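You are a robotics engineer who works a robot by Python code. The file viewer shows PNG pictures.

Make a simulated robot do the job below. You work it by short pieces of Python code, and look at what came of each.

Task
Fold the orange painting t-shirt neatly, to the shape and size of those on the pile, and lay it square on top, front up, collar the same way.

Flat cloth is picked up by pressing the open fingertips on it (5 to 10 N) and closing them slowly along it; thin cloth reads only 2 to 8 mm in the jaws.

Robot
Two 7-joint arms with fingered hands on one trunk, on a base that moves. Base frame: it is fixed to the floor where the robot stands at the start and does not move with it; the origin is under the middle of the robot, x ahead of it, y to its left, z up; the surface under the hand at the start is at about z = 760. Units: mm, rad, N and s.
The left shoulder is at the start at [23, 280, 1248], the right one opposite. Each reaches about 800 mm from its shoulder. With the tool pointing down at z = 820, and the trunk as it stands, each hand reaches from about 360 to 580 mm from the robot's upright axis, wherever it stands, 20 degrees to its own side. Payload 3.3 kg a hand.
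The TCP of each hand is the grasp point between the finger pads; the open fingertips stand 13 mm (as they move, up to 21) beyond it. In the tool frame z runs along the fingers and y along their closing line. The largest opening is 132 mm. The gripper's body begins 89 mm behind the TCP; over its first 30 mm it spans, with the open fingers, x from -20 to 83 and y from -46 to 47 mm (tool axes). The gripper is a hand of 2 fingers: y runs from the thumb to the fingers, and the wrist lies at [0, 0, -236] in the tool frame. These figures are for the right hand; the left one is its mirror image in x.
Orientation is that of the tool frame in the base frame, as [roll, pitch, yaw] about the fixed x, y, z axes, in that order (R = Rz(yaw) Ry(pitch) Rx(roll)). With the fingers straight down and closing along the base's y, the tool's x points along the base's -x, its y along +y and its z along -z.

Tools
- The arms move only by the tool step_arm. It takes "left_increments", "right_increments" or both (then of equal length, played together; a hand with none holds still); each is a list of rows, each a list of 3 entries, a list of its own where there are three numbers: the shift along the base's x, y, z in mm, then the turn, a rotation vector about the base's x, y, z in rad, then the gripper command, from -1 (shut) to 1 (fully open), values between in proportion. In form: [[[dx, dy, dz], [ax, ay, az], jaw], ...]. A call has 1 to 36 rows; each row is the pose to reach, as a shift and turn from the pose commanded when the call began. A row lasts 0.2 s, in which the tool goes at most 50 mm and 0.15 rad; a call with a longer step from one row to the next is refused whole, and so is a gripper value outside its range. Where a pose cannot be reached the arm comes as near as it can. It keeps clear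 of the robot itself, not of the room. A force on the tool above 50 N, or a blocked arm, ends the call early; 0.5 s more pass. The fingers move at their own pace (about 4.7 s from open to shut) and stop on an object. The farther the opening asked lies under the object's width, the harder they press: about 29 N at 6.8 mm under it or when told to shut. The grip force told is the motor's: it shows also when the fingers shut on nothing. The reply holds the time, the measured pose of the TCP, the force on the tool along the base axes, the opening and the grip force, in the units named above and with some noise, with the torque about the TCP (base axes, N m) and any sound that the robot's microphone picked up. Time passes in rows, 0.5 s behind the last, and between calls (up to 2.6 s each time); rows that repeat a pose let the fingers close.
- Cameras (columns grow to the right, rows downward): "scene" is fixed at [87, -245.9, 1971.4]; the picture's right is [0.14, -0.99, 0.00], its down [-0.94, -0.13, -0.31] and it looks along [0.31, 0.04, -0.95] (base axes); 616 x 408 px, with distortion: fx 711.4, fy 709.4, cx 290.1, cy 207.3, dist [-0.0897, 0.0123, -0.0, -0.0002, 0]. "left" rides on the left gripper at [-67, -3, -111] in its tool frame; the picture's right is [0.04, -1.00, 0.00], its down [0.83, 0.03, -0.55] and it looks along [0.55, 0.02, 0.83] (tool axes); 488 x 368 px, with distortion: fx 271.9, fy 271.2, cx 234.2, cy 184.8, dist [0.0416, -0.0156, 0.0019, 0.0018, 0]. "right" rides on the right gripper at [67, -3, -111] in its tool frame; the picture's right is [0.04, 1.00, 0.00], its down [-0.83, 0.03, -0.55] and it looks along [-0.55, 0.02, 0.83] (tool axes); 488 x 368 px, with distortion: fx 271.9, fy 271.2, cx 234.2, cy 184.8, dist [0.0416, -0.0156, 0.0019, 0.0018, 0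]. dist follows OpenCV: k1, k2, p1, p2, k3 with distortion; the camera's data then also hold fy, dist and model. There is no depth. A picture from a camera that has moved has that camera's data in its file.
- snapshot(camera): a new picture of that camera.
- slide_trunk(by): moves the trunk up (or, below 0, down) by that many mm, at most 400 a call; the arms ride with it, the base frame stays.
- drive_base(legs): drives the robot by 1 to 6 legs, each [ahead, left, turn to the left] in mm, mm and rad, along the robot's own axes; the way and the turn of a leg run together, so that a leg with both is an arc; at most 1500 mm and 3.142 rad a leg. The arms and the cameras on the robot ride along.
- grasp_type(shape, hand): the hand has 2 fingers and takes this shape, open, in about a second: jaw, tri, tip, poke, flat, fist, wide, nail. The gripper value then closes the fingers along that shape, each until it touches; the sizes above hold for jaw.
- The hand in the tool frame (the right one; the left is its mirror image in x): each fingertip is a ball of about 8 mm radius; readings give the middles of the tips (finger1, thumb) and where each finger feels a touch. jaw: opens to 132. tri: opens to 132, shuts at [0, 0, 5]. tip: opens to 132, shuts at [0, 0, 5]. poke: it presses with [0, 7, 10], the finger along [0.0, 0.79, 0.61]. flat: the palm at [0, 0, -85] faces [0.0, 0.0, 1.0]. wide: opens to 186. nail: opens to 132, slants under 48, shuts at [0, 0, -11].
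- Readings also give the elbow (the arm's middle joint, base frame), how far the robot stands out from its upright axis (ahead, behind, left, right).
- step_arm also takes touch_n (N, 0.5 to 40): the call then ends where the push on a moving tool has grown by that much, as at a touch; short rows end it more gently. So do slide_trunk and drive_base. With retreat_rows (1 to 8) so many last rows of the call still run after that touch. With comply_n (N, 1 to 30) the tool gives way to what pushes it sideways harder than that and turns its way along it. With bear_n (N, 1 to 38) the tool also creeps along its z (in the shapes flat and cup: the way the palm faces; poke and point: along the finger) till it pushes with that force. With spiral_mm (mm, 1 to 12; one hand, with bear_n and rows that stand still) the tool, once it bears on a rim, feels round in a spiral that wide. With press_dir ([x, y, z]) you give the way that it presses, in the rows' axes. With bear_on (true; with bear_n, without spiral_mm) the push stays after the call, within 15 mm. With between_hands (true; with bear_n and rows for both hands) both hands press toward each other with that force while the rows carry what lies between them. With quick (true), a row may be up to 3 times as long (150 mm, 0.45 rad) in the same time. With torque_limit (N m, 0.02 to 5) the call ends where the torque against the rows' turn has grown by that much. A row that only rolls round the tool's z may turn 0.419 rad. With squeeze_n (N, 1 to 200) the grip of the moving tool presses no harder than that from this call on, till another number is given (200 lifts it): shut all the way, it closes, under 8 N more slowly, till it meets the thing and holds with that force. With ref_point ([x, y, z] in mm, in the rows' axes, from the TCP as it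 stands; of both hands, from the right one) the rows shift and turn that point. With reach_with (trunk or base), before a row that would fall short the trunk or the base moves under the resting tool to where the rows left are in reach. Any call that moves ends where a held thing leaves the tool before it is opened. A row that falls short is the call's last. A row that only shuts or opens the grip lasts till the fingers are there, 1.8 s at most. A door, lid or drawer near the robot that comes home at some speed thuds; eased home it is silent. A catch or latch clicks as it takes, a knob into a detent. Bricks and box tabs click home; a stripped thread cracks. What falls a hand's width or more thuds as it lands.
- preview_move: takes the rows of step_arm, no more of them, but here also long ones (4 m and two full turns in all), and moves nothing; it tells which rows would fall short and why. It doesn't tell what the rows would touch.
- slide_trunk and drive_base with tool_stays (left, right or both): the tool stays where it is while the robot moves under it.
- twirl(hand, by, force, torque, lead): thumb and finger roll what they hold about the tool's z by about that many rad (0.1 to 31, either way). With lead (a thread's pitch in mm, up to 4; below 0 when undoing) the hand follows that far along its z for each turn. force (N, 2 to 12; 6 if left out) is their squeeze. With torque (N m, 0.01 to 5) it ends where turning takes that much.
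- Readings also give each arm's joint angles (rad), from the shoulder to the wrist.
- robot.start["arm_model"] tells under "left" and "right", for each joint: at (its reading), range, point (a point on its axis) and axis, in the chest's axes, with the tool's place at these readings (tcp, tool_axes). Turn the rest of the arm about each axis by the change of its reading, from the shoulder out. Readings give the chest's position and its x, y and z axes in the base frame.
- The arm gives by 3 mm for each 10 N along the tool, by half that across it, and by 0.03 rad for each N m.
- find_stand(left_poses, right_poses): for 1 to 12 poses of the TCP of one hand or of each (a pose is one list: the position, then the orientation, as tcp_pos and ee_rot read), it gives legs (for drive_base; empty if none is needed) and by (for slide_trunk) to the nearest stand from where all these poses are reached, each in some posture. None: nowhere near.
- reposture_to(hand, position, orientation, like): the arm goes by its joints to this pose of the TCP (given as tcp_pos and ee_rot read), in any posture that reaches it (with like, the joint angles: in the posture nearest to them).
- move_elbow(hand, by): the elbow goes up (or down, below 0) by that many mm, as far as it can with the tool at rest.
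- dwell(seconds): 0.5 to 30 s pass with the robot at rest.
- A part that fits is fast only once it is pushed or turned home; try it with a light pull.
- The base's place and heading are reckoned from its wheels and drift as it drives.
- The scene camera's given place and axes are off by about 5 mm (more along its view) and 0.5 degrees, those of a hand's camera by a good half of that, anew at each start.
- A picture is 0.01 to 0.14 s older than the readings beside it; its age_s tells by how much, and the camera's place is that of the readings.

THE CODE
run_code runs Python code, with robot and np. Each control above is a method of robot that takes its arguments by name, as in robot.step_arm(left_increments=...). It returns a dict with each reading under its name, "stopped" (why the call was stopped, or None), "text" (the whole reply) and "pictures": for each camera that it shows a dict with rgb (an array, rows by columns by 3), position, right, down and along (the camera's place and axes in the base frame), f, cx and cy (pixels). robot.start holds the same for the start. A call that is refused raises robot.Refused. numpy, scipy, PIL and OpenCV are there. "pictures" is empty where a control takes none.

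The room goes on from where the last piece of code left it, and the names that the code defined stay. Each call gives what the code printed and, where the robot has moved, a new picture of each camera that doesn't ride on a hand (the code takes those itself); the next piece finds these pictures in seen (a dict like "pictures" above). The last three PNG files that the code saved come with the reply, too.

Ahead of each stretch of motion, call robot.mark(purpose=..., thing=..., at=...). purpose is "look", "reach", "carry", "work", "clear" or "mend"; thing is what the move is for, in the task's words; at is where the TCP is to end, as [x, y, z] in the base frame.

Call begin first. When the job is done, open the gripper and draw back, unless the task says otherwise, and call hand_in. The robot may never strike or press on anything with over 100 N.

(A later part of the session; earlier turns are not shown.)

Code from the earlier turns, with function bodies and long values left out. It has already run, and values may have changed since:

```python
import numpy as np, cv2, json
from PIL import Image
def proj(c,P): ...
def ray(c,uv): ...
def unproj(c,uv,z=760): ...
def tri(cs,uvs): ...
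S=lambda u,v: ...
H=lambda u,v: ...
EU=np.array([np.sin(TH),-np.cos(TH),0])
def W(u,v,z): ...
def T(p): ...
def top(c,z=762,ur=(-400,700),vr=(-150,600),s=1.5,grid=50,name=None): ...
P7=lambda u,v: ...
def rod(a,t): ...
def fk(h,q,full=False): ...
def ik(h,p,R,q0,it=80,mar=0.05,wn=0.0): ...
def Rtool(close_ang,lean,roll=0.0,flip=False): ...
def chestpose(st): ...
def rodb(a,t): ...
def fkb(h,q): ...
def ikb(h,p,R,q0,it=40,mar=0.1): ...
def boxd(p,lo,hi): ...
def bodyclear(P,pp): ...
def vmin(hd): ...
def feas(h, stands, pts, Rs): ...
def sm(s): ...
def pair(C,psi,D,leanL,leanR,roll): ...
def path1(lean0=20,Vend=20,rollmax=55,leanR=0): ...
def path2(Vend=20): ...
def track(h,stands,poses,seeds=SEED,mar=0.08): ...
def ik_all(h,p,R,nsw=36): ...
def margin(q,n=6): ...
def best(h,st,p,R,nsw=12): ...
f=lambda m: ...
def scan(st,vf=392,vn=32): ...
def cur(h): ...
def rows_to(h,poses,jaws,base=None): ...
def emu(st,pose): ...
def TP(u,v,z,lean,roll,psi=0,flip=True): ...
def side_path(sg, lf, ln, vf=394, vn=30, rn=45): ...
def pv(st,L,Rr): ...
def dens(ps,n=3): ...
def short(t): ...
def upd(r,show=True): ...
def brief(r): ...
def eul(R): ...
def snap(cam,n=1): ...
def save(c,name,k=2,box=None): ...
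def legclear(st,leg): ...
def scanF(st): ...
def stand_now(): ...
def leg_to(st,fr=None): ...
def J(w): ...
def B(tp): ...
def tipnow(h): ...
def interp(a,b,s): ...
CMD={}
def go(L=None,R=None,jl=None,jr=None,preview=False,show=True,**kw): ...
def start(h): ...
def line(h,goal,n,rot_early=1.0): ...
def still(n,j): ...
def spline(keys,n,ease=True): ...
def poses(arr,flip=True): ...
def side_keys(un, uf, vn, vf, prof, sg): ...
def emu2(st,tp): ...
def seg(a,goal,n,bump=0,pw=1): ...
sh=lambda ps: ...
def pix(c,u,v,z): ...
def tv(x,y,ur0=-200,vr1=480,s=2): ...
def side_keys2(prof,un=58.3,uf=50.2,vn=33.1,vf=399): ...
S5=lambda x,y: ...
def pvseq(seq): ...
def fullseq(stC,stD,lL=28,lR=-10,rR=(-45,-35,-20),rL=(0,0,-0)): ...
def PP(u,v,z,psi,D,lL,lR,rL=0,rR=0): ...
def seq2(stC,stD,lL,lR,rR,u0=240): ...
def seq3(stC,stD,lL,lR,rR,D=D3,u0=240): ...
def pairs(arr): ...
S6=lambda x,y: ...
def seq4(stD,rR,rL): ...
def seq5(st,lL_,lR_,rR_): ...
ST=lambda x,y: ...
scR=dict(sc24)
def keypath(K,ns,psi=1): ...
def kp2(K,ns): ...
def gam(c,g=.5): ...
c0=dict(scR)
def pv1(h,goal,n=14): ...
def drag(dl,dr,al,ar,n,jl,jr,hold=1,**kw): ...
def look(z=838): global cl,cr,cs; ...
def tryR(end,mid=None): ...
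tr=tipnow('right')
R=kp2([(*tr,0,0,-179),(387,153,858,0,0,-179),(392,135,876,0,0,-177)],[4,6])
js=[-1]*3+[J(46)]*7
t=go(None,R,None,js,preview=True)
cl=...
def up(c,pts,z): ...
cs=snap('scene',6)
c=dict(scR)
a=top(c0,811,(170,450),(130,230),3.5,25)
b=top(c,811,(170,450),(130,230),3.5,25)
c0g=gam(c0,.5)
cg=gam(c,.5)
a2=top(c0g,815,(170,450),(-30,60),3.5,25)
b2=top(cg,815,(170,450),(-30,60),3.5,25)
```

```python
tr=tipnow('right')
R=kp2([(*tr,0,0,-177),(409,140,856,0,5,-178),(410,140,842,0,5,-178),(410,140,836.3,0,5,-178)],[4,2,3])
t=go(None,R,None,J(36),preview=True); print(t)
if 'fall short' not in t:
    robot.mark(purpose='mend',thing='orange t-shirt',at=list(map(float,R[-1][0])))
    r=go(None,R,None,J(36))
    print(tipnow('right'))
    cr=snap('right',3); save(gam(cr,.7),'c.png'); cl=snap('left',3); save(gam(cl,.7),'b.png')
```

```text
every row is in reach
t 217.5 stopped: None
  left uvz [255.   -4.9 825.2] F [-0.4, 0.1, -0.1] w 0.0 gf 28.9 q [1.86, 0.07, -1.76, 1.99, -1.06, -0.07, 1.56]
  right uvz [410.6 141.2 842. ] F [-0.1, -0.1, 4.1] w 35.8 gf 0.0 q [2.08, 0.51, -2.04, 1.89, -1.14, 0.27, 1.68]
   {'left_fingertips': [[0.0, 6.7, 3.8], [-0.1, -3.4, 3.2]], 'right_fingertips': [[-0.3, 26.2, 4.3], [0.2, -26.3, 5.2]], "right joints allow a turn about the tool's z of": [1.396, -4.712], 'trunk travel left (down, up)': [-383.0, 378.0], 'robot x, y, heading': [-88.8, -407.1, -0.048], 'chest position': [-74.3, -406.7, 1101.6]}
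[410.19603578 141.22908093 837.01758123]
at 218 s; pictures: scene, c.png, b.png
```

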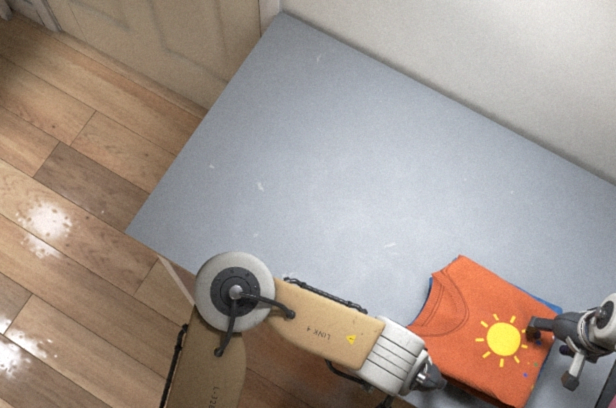

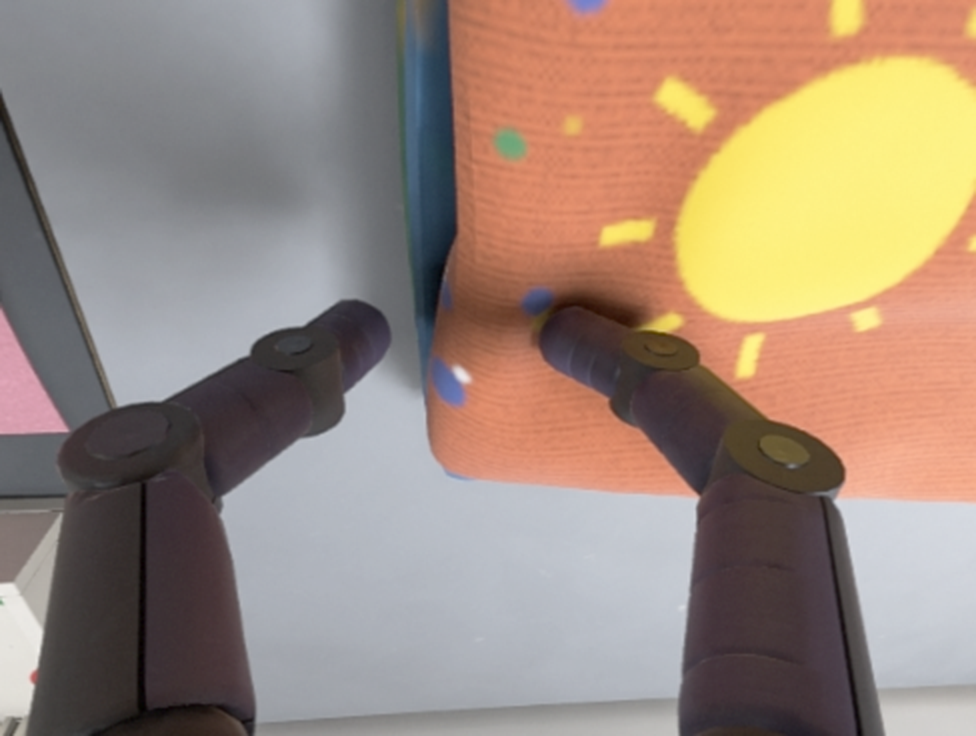

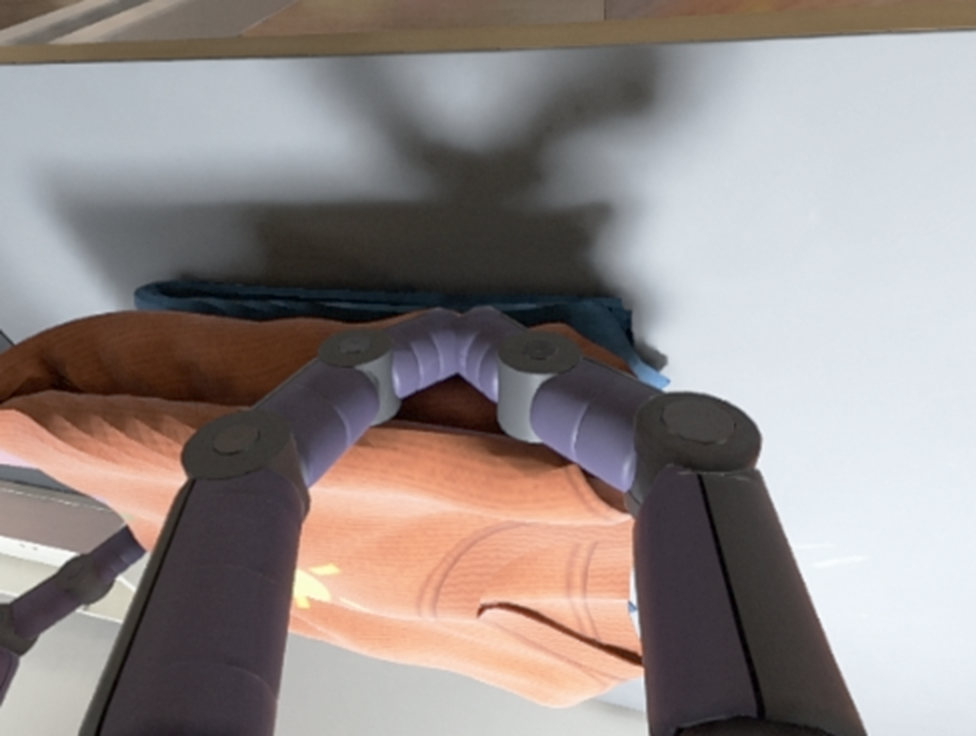

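```python
ws=[31,26,21,16,11,6,0,0,0]
rows=[[list(map(float,EU*(-min(36-w,30)/2))),[0,0,0],J(w)] for w in ws]
robot.mark(purpose='mend',thing='orange t-shirt',at=list(map(float,W(395,141,842))))
r=upd(robot.step_arm(right_increments=rows,bear_n=5,press_dir=[0,0,-1])); CMD.pop('right',None)
print(tipnow('right'))
look()
cr=snap('right',3); save(gam(cr,.7),'c.png')
```

```text
t 219.5 stopped: None
  left uvz [255.   -4.7 825.3] F [-0.4, 0.1, 0.0] w 0.0 gf 28.7 q [1.86, 0.07, -1.76, 2.0, -1.06, -0.07, 1.56]
  right uvz [396.9 140.8 840.2] F [0.4, -1.6, 4.2] w 13.3 gf 29.0 q [2.06, 0.46, -2.03, 1.85, -1.14, 0.28, 1.69]
   {'left_mean force': [-0.36, 0.15, -0.04], 'left_fingertips': [[0.0, 6.7, 3.8], [-0.1, -3.4, 3.2]], 'right_mean force': [0.26, -1.29, 3.67], 'right_fingertips': [[-0.1, 7.3, 0.9], [0.3, -11.0, 3.9]], "right joints allow a turn about the tool's z of": [1.396, -4.887], 'trunk travel left (down, up)': [-383.0, 378.0], 'robot x, y, heading': [-88.8, -407.1, -0.048], 'chest position': [-74.1, -406.8, 1101.6]}
[396.47416213 140.85436584 835.21635125]
at 220 s; pictures: scene, b.png, a.png, c.png
```

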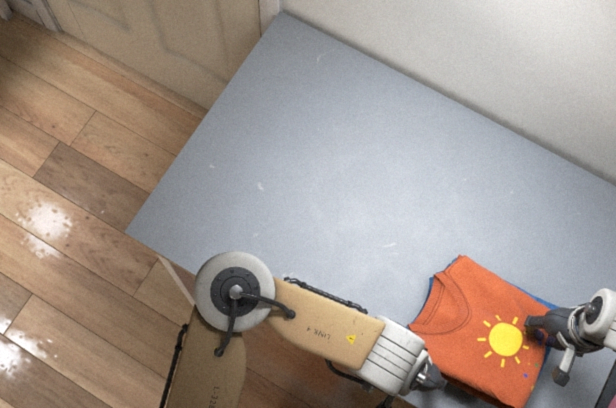

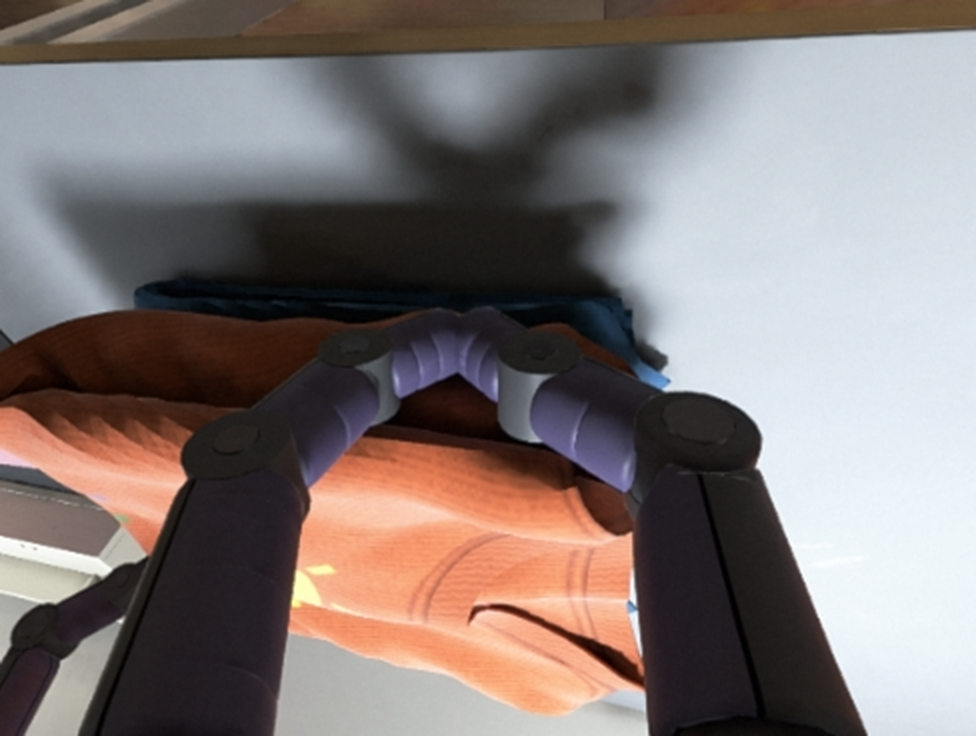

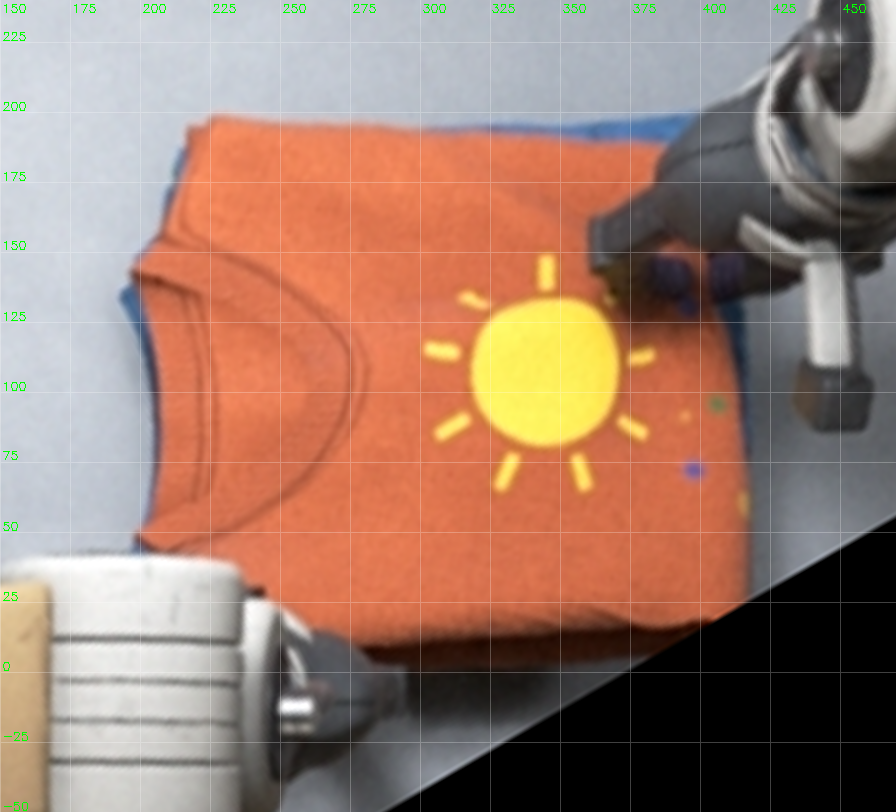

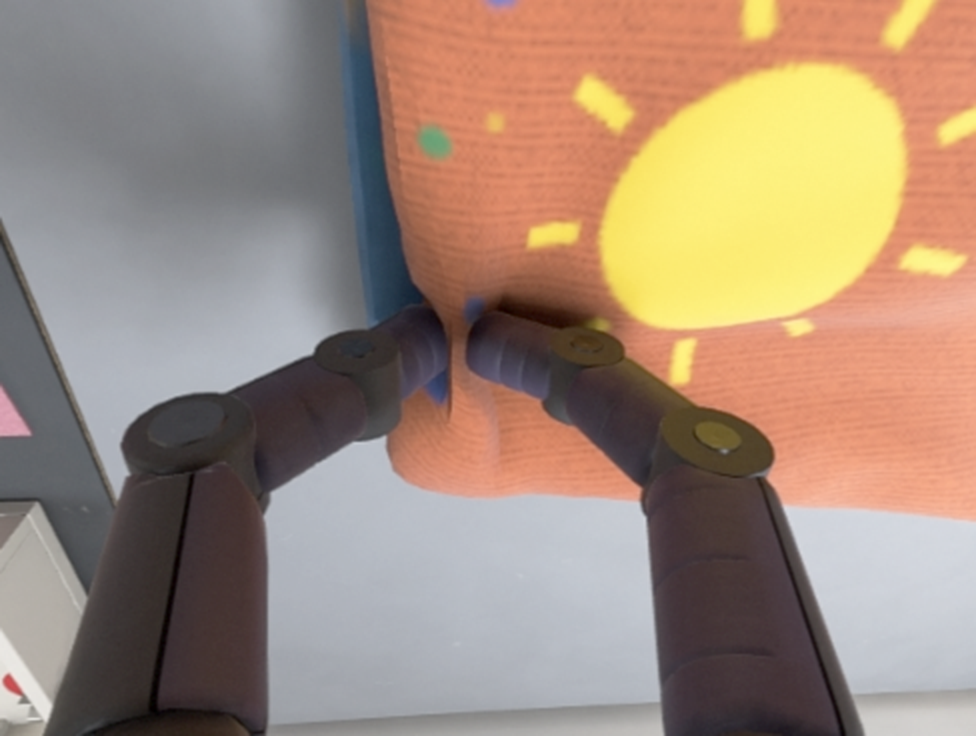

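```python
tr=tipnow('right')
R=kp2([(*tr,0,5,-178),(393,144,858,0,5,-178),(391,165,867,0,5,-176)],[4,7])
t=go(None,R,None,-1,preview=True); print(t)
if 'fall short' not in t:
    robot.mark(purpose='mend',thing='orange t-shirt',at=list(map(float,R[-1][0])))
    r=go(None,R,None,-1)
    print(tipnow('right'))
    look()
    cr=snap('right',3); save(gam(cr,.7),'c.png'); cl=snap('left',3); save(gam(cl,.6),'b.png')
```

```text
every row is in reach
t 222.2 stopped: None
  left uvz [254.9  -4.7 825.2] F [-0.4, 0.1, 0.0] w 0.0 gf 28.6 q [1.86, 0.07, -1.76, 2.0, -1.06, -0.07, 1.56]
  right uvz [390.2 165.1 871.6] F [-0.3, 0.2, 0.5] w 13.1 gf 29.1 q [2.11, 0.44, -2.02, 1.7, -1.18, 0.4, 1.55]
   {'left_fingertips': [[0.0, 6.7, 3.8], [-0.1, -3.4, 3.2]], 'right_fingertips': [[-0.1, 7.3, 0.9], [0.3, -11.0, 3.9]], "right joints allow a turn about the tool's z of": [1.571, -4.712], 'trunk travel left (down, up)': [-383.0, 378.0], 'robot x, y, heading': [-88.8, -407.1, -0.048], 'chest position': [-73.9, -406.7, 1101.5]}
[389.7786648  165.00178883 866.62056579]
at 222 s; pictures: scene, a.png, c.png, b.png
```

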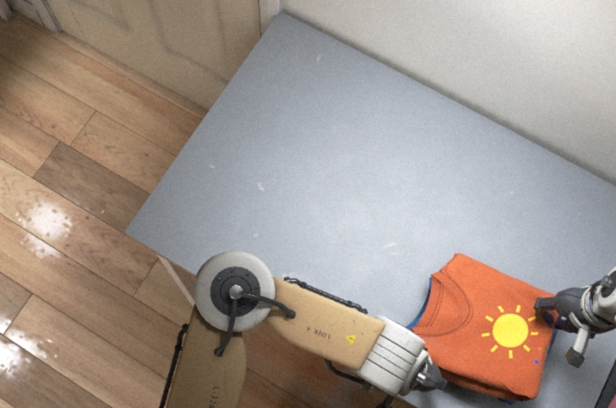

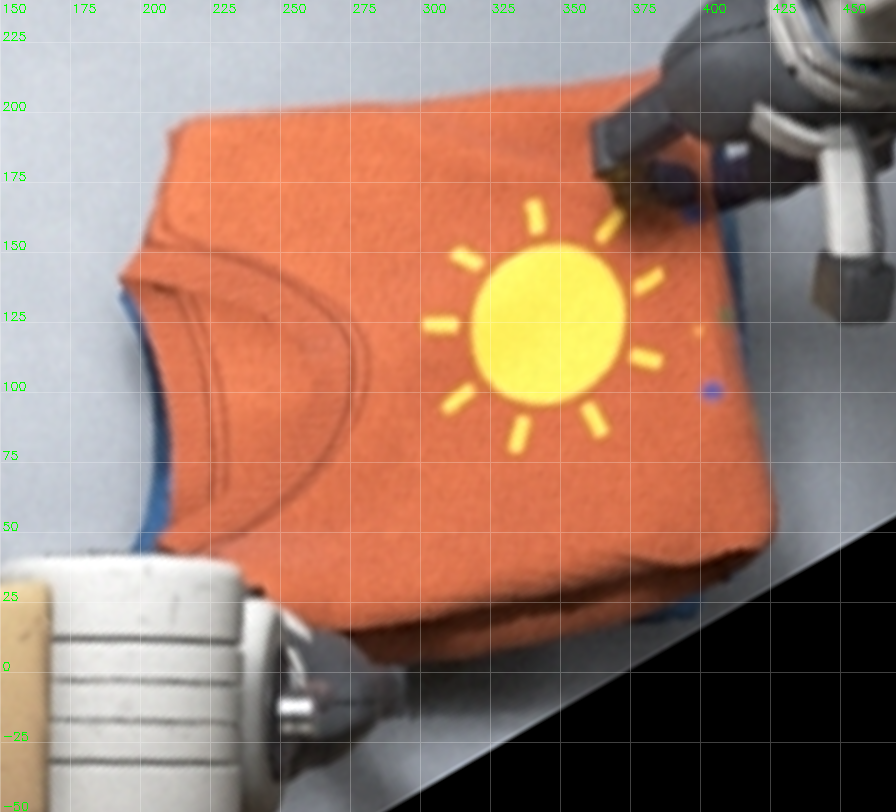

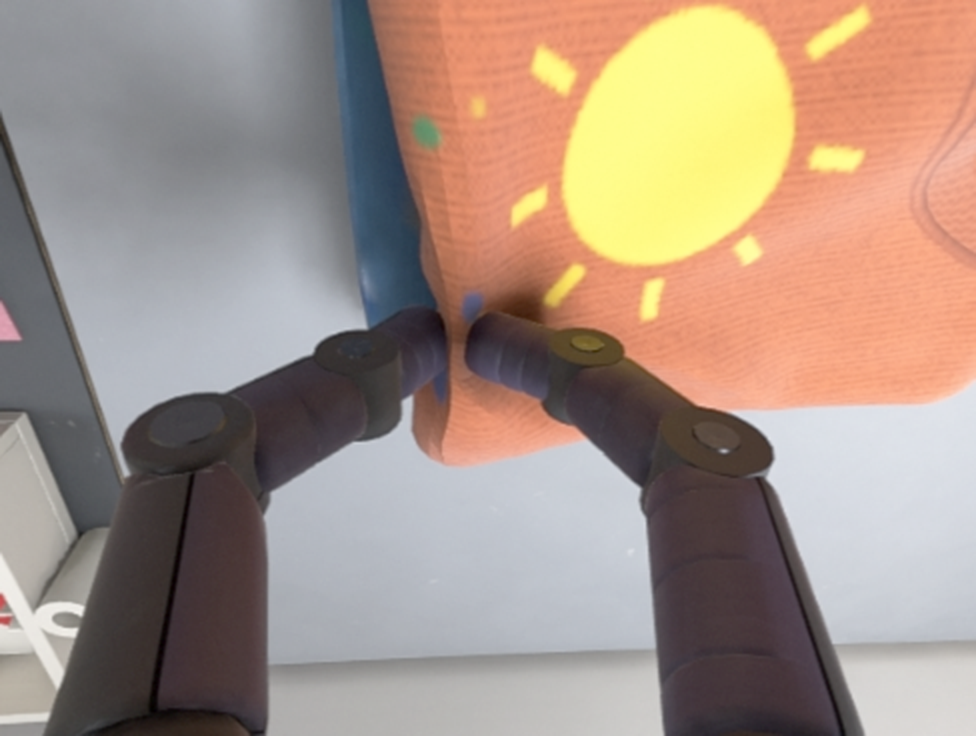

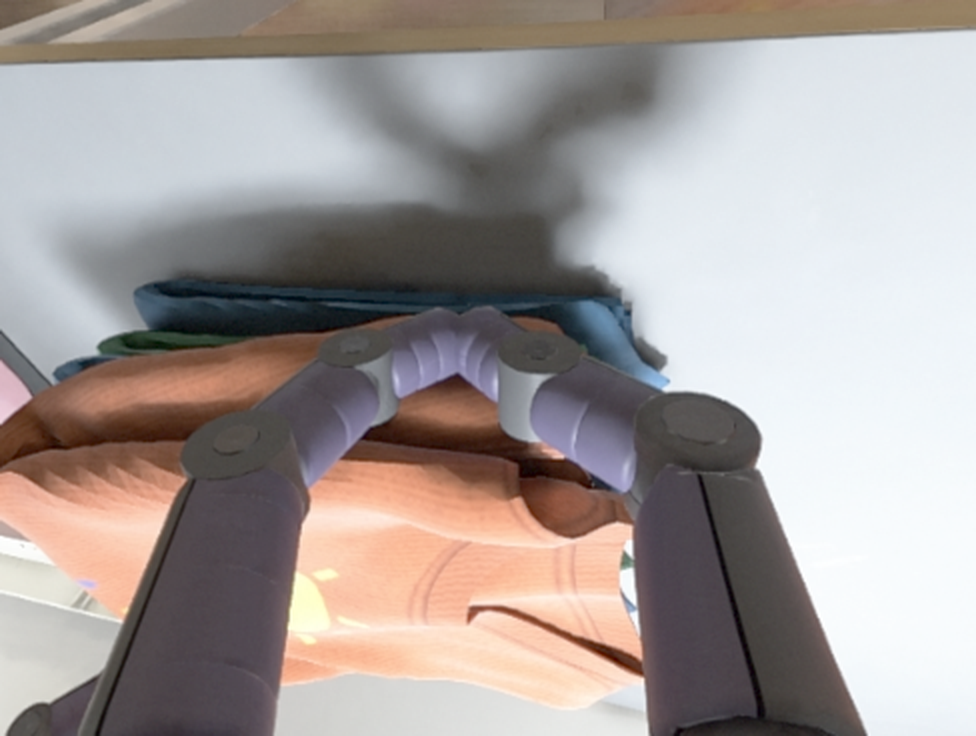

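```python
CMD.pop('left',None)
tl=tipnow('left')
L=kp2([(*tl,12,15,0),(256,10,825,12,15,2)],[6])
robot.mark(purpose='mend',thing='orange t-shirt',at=list(map(float,L[-1][0])))
r=go(L,None,-1,None)
print(tipnow('left'))
look()
cr=snap('right',3); save(gam(cr,.7),'c.png'); cl=snap('left',3); save(gam(cl,.6),'b.png')
```

```text
t 223.7 stopped: None
  left uvz [254.9   8.  829.7] F [-0.8, 0.4, -0.3] w 0.0 gf 29.0 q [1.87, 0.05, -1.75, 1.94, -1.07, -0.05, 1.56]
  right uvz [390.4 164.7 871.5] F [-0.2, 0.1, 0.6] w 13.1 gf 29.0 q [2.11, 0.44, -2.02, 1.71, -1.18, 0.4, 1.56]
   {'left_fingertips': [[0.0, 6.7, 3.8], [-0.1, -3.4, 3.2]], 'right_fingertips': [[-0.1, 7.3, 0.9], [0.3, -11.0, 3.9]], "left joints allow a turn about the tool's z of": [4.712, -1.571], 'trunk travel left (down, up)': [-383.0, 378.0], 'robot x, y, heading': [-88.8, -407.1, -0.048], 'chest position': [-74.0, -406.8, 1101.5]}
[256.1167353    9.05192559 824.97143376]
at 224 s; pictures: scene, a.png, c.png, b.png
```

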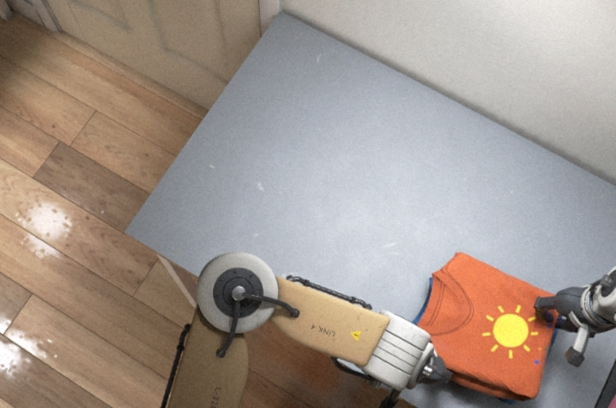

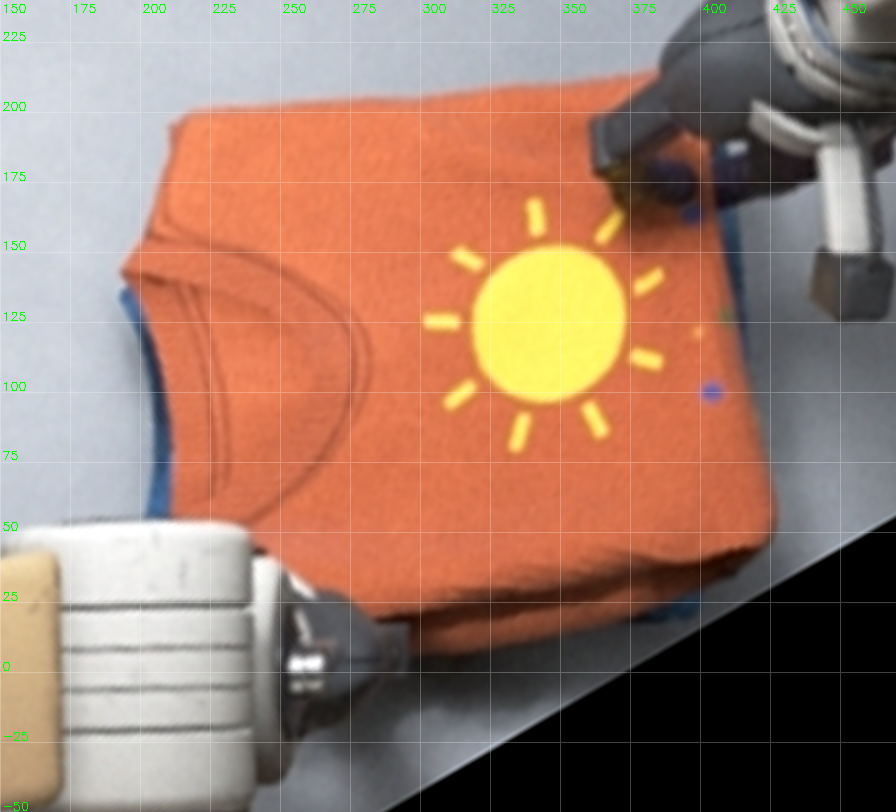

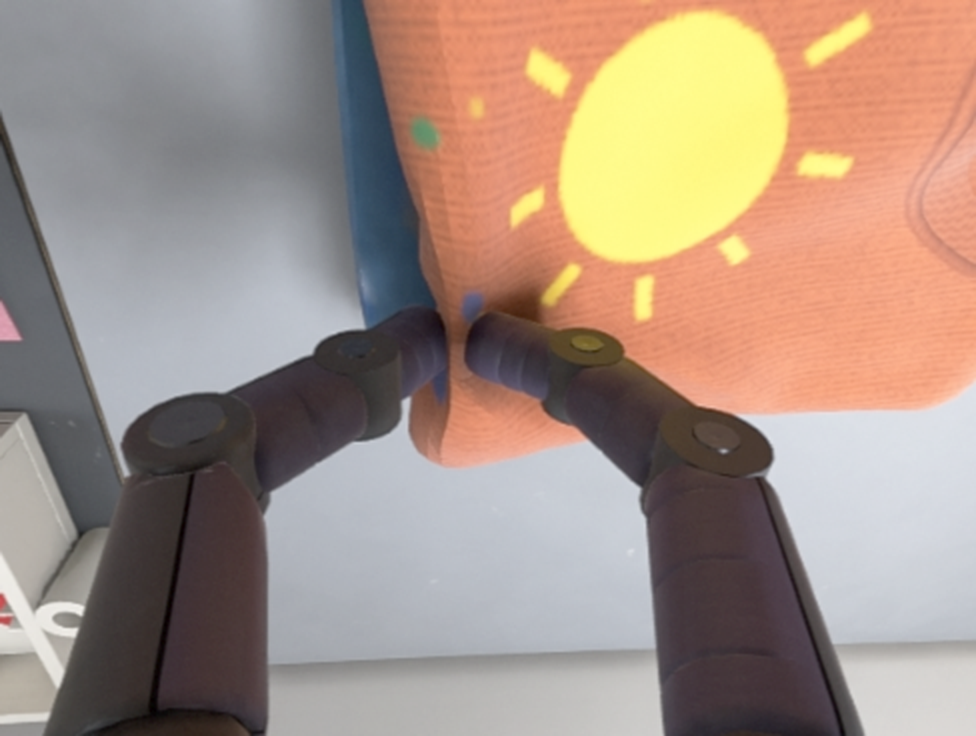

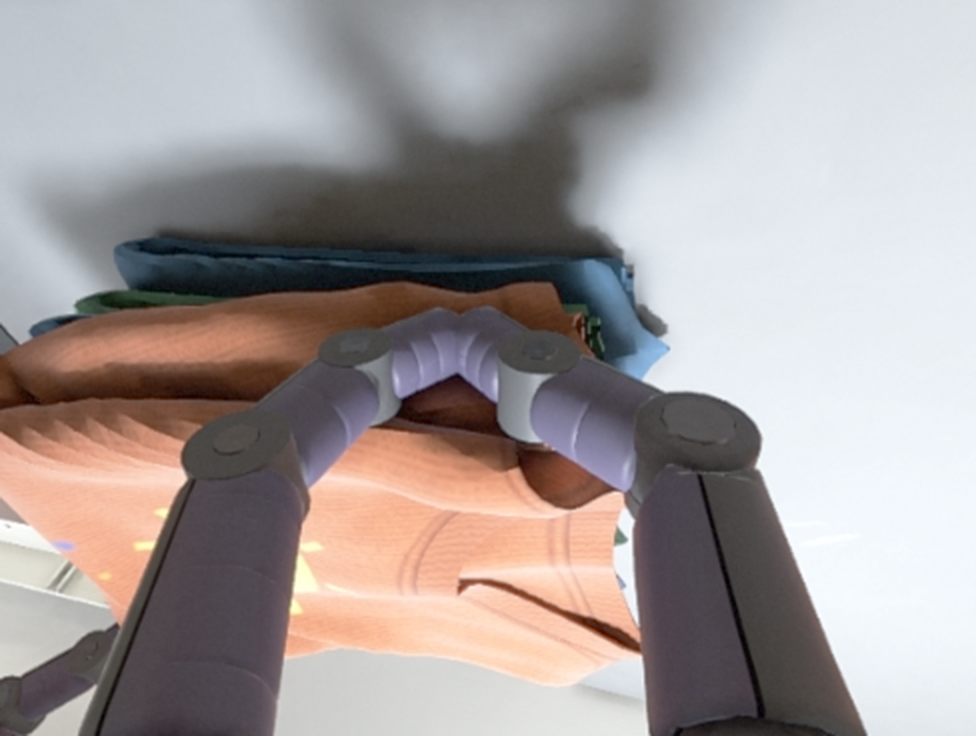

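```python
tr=tipnow('right')
R=kp2([(*tr,0,5,-176),(393,162,848,0,5,-178),(394,161,841,0,5,-179),(399,161,843,0,5,-179),(406,161,848,0,4,-179),(406,160,880,0,0,-179)],[4,3,3,3,5])
js=[-1]*7+[J(20),J(28),J(34)]+[J(40)]*8
t=go(None,R,None,js,preview=True); print(t)
if 'fall short' not in t:
    robot.mark(purpose='mend',thing='orange t-shirt',at=list(map(float,R[6][0])))
    r=go(None,R,None,js)
    print(tipnow('right'))
    look()
    cr=snap('right',3); save(gam(cr,.7),'c.png'); cl=snap('left',3); save(gam(cl,.6),'b.png')
```

```text
every row is in reach
t 228.0 stopped: None
  left uvz [254.7   8.2 829.7] F [-0.7, 0.5, -0.2] w 0.0 gf 28.8 q [1.87, 0.05, -1.76, 1.94, -1.07, -0.05, 1.56]
  right uvz [405.3 160.4 884.1] F [-0.1, 0.1, 0.7] w 40.3 gf 0.0 q [2.16, 0.4, -2.04, 1.71, -1.25, 0.44, 1.61]
   {'left_fingertips': [[0.0, 6.7, 3.8], [-0.1, -3.4, 3.2]], 'right_fingertips': [[0.5, 27.7, 5.2], [0.6, -29.1, 4.7]], "right joints allow a turn about the tool's z of": [1.396, -4.712], 'trunk travel left (down, up)': [-383.0, 378.0], 'robot x, y, heading': [-88.8, -407.1, -0.048], 'chest position': [-74.0, -406.6, 1101.6]}
[405.31104135 160.35783466 879.10011866]
at 228 s; pictures: scene, a.png, c.png, b.png
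```

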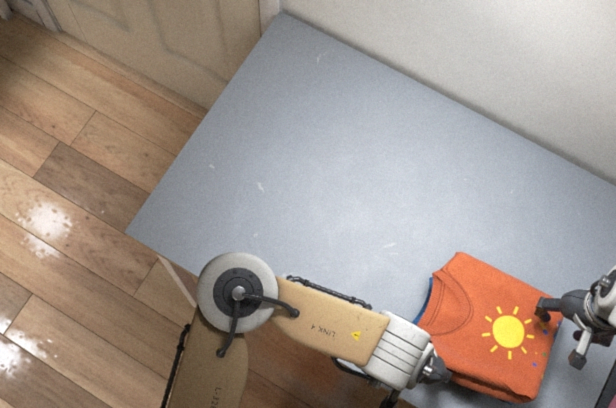

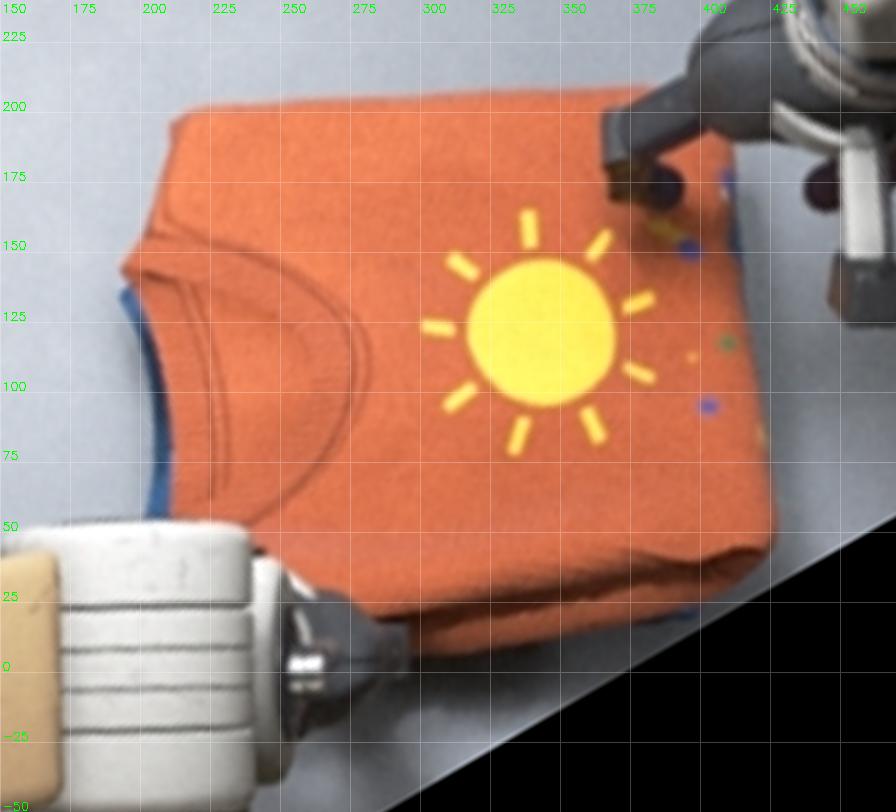

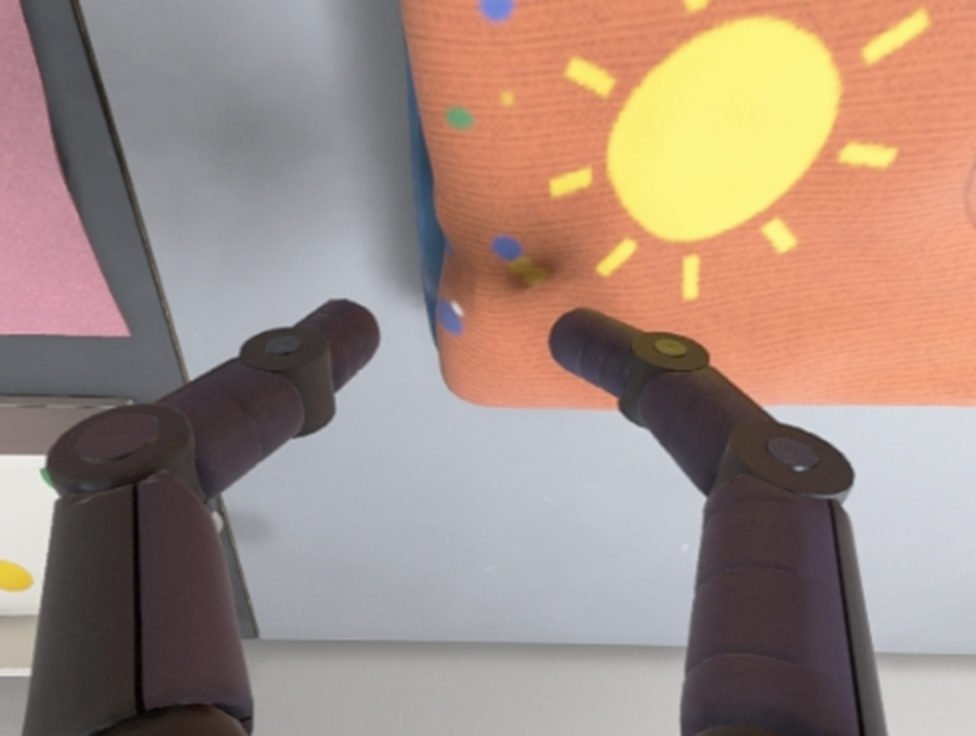

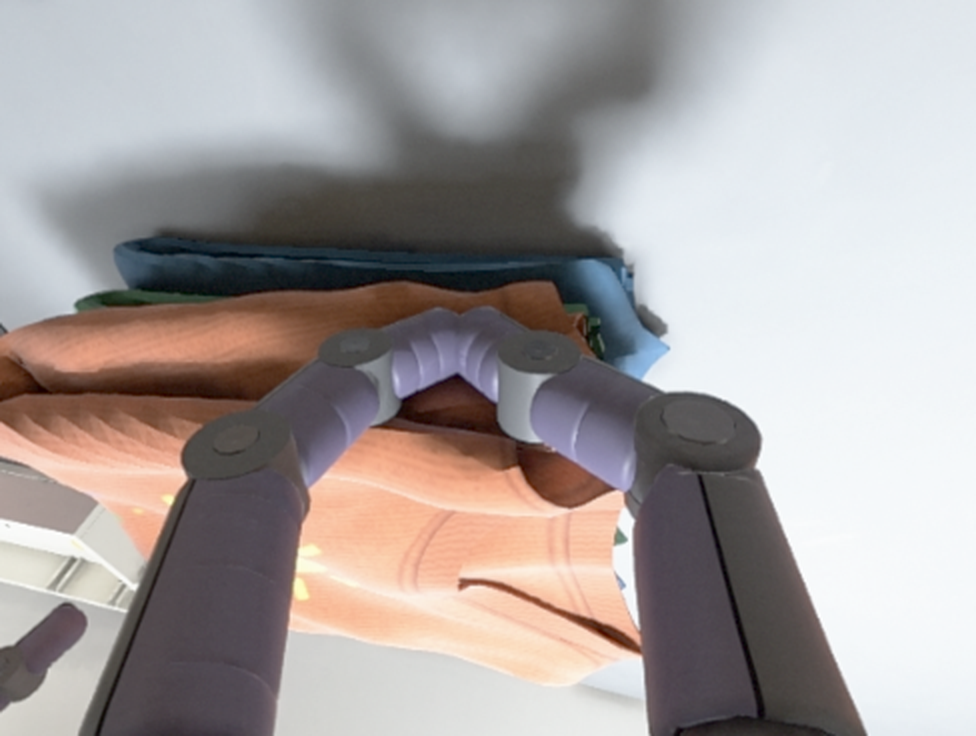

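```python
tl=tipnow('left')
L=kp2([(*tl,12,15,2),(256,-10,832,12,15,2),(250,-52,850,12,10,2)],[4,5])
t=go(L,None,-1,None,preview=True); print(t)
if 'fall short' not in t:
    robot.mark(purpose='clear',thing='orange t-shirt',at=list(map(float,L[-1][0])))
    r=go(L,None,-1,None)
    print(tipnow('left'))
    look()
    cl=snap('left',5); save(gam(cl,.6),'b.png')
    c=dict(scR); c['rgb']=cs['rgb']
    Image.fromarray(np.vstack([top(gam(c,.6),818,(170,450),(-40,70),3.5,25),top(gam(cl,.6),818,(170,450),(-40,70),3.5,25)])).save('c.png')
```

```text
every row is in reach
t 230.4 stopped: None
  left uvz [248.7 -53.  854.8] F [-0.3, 0.1, -0.2] w 3.2 gf 0.2 q [2.0, 0.0, -1.68, 2.21, -1.17, -0.03, 1.9]
  right uvz [405.1 160.4 884.6] F [-0.1, 0.0, 0.7] w 40.3 gf 0.1 q [2.16, 0.39, -2.04, 1.71, -1.25, 0.44, 1.61]
   {'left_fingertips': [[0.2, 6.7, 4.4], [-0.5, -8.5, 4.1]], 'right_fingertips': [[0.5, 27.7, 5.2], [0.6, -29.1, 4.7]], "left joints allow a turn about the tool's z of": [4.887, -1.047], 'trunk travel left (down, up)': [-383.0, 378.0], 'robot x, y, heading': [-88.8, -407.1, -0.048], 'chest position': [-74.2, -406.7, 1101.6]}
[249.55086514 -51.90893038 849.98938104]
at 230 s; pictures: scene, a.png, b.png, c.png
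```

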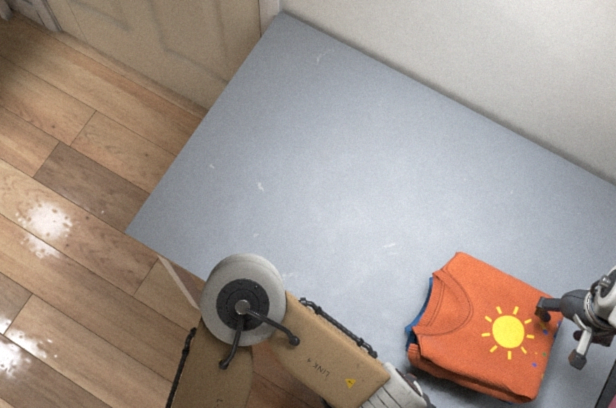

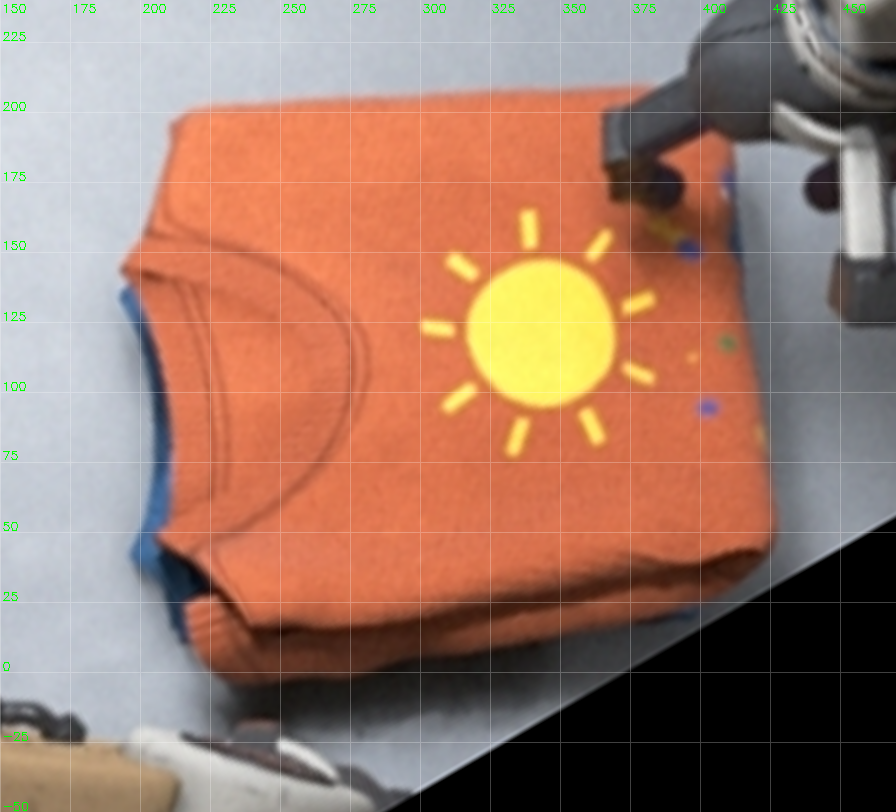

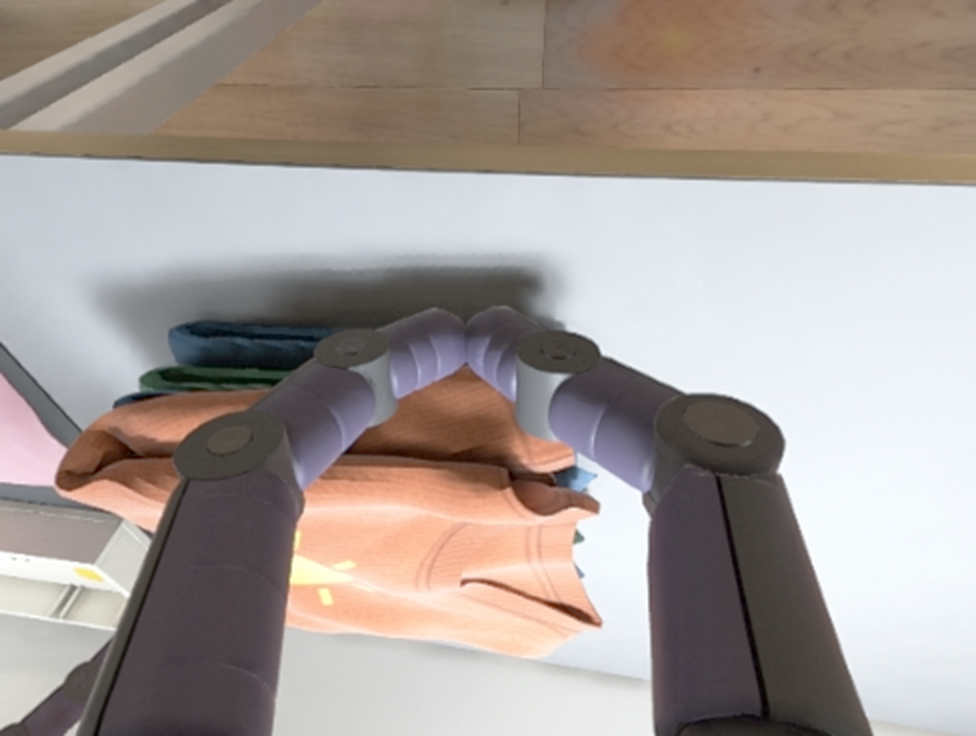

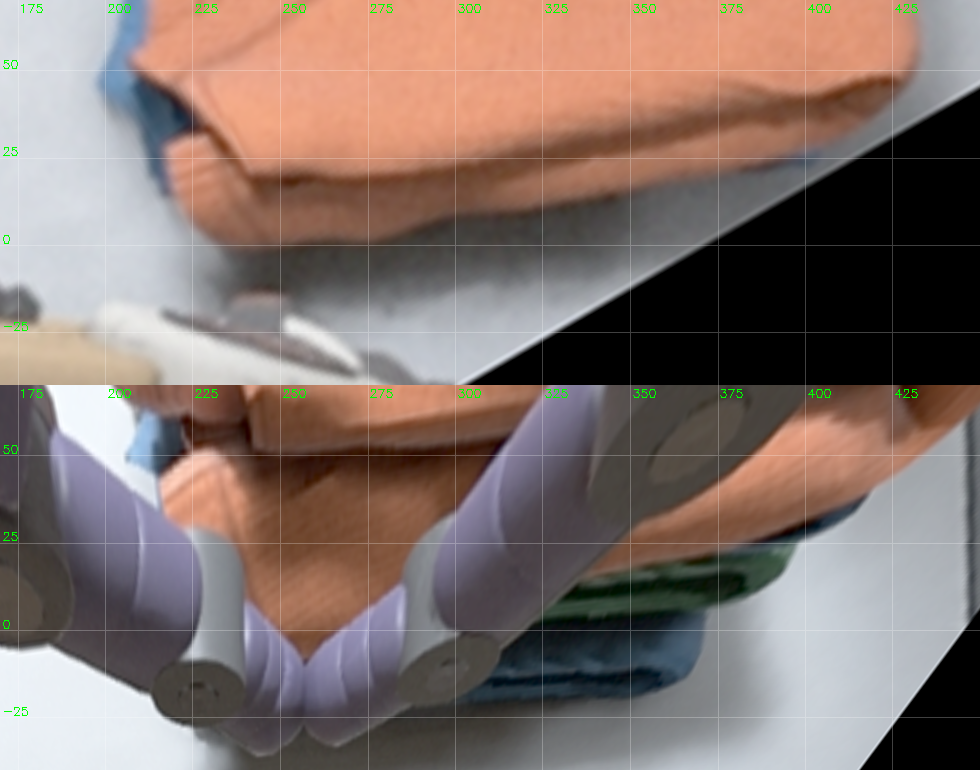

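```python
CMD.clear()
tl=tipnow('left')
L=kp2([(*tl,12,10,2),(250,-42,848,6,14,48),(250,-22,836,0,18,92)],[8,8])
Lt=kp2([(*tl,12,10,2),(250,-42,848,6,14,48),(250,-22,836,0,18,92),(250,26,834,0,18,92),(248,58,834,0,18,92)],[8,8,4,4])
t=go(Lt,None,1,None,preview=True); print(t)
for ro in(25,32):
    Lt=kp2([(*tl,12,10,2),(250,-42,848,6,ro*.7,48),(250,-22,836,0,ro,92),(250,26,834,0,ro,92),(248,58,834,0,ro,92)],[8,8,4,4])
    print(ro,go(Lt,None,1,None,preview=True)[:300])
```

```text
left hand would fall short: row 12, 13, 14, 15, 16, 17, 18, 19, 20, 21, 22, 23, 24 (row 12: joint 5, 7 at its end (1 is at the shoulder); short by 2.0 mm and 0.157 rad; the last pose is in reach with the trunk moved by 50.0 mm; with reach_with the robot looks for a place from which the rows are in reach)
25 left hand would fall short: row 11, 12, 13, 14, 15, 16, 17, 18, 19, 20, 21, 22, 23, 24 (row 11: joint 5, 7 at its end (1 is at the shoulder); short by 2.0 mm and 0.122 rad; another posture of the arm reaches the last pose; with reach_with the robot looks for a place from which the rows are in reach)
32 left hand would fall short: row 11, 12, 13, 14, 15, 16, 17, 18, 19, 20, 21, 22, 23, 24 (row 11: joint 5, 7 at its end (1 is at the shoulder); short by 2.0 mm and 0.175 rad; another posture of the arm reaches the last pose; with reach_with the robot looks for a place from which the rows are in reach)
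at 230 s; pictures: scene
```

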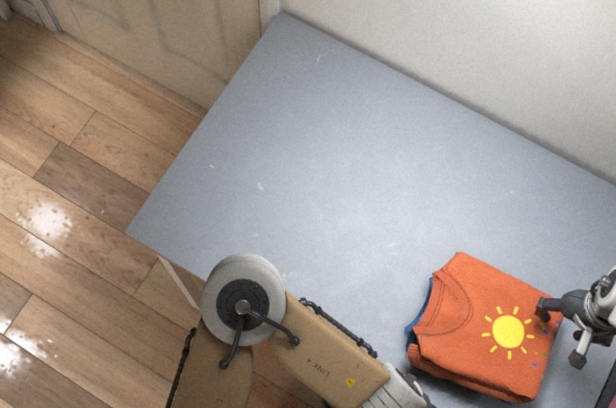

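```python
def tuckpath(ps,le,ro):
    return kp2([(*tl,12,10,2),(250,-42,848,(12+le)/2,(10+ro)/2,ps/2),(250,-22,836,le,ro,ps),(250,26,834,le,ro,ps),(248,58,834,le,ro,ps)],[6,6,4,4])
for ps in(50,60,70,80):
  for le,ro in((0,18),(10,18),(-10,18),(10,28)):
    print(ps,le,ro,go(tuckpath(ps,le,ro),None,1,None,preview=True)[:150])
```

```text
50 0 18 every row is in reach
50 10 18 every row is in reach
50 -10 18 every row is in reach
50 10 28 every row is in reach
60 0 18 every row is in reach
60 10 18 every row is in reach
60 -10 18 every row is in reach
60 10 28 left hand would fall short: row 12 (row 12: joint 5, 7 at its end (1 is at the shoulder); short by 4.0 mm and 0.052 rad; another posture of the arm re
70 0 18 every row is in reach
70 10 18 left hand would fall short: row 11, 12, 13 (row 11: joint 5, 7 at its end (1 is at the shoulder); short by 3.0 mm and 0.087 rad; another posture of th
70 -10 18 every row is in reach
70 10 28 left hand would fall short: row 10, 11, 12, 13, 14, 15 (row 10: joint 5, 7 at its end (1 is at the shoulder); short by 3.0 mm and 0.122 rad; another p
80 0 18 left hand would fall short: row 10, 11, 12, 13, 14, 15 (row 10: joint 5, 7 at its end (1 is at the shoulder); short by 2.0 mm and 0.087 rad; another p
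80 10 18 left hand would fall short: row 9, 10, 11, 12, 13, 14, 15, 16, 17, 18, 19, 20 (row 9: joint 5, 7 at its end (1 is at the shoulder); short by 1.0 mm an
80 -10 18 left hand would fall short: row 11, 12, 13 (row 11: joint 5, 7 at its end (1 is at the shoulder); short by 2.0 mm and 0.07 rad; another posture of the
80 10 28 left hand would fall short: row 9, 10, 11, 12, 13, 14, 15, 16, 17, 18, 19, 20 (row 9: joint 5, 7 at its end (1 is at the shoulder); short by 3.0 mm an
at 230 s; pictures: scene
```

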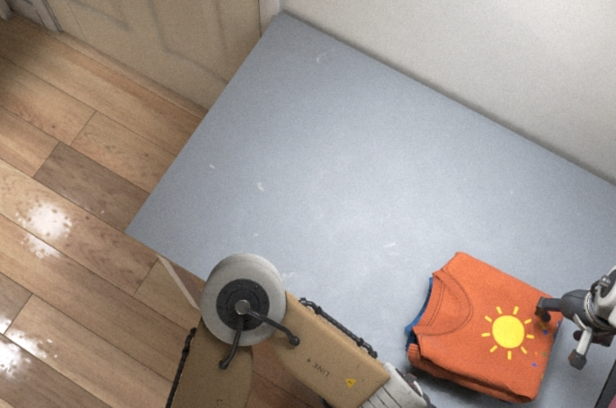

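```python
robot.mark(purpose='mend',thing='orange t-shirt',at=list(map(float,W(250,-22,840))))
r=upd(robot.grasp_type(shape='poke',hand='left'))
print(tipnow('left'))
cl=snap('left',2); save(gam(cl,.7),'b.png')
```

```text
t 232.0 stopped: None
  left uvz [248.8 -52.9 854.7] F [-0.2, 0.2, -0.1] w 0.0 gf 0.1 q [2.0, 0.0, -1.68, 2.21, -1.17, -0.03, 1.9]
  right uvz [405.2 160.4 884.6] F [-0.1, 0.1, 0.8] w 40.3 gf 0.0 q [2.16, 0.4, -2.04, 1.71, -1.25, 0.44, 1.61]
   {'left_fingertips': [[-0.1, 13.1, -28.5], [-0.3, -1.4, 2.3]], 'right_fingertips': [[0.5, 27.7, 5.2], [0.6, -29.1, 4.7]], 'trunk travel left (down, up)': [-383.0, 378.0], 'robot x, y, heading': [-88.8, -407.1, -0.048], 'chest position': [-74.2, -406.7, 1101.6]}
[249.60444342 -51.78751558 849.88728962]
at 232 s; pictures: scene, b.png
```

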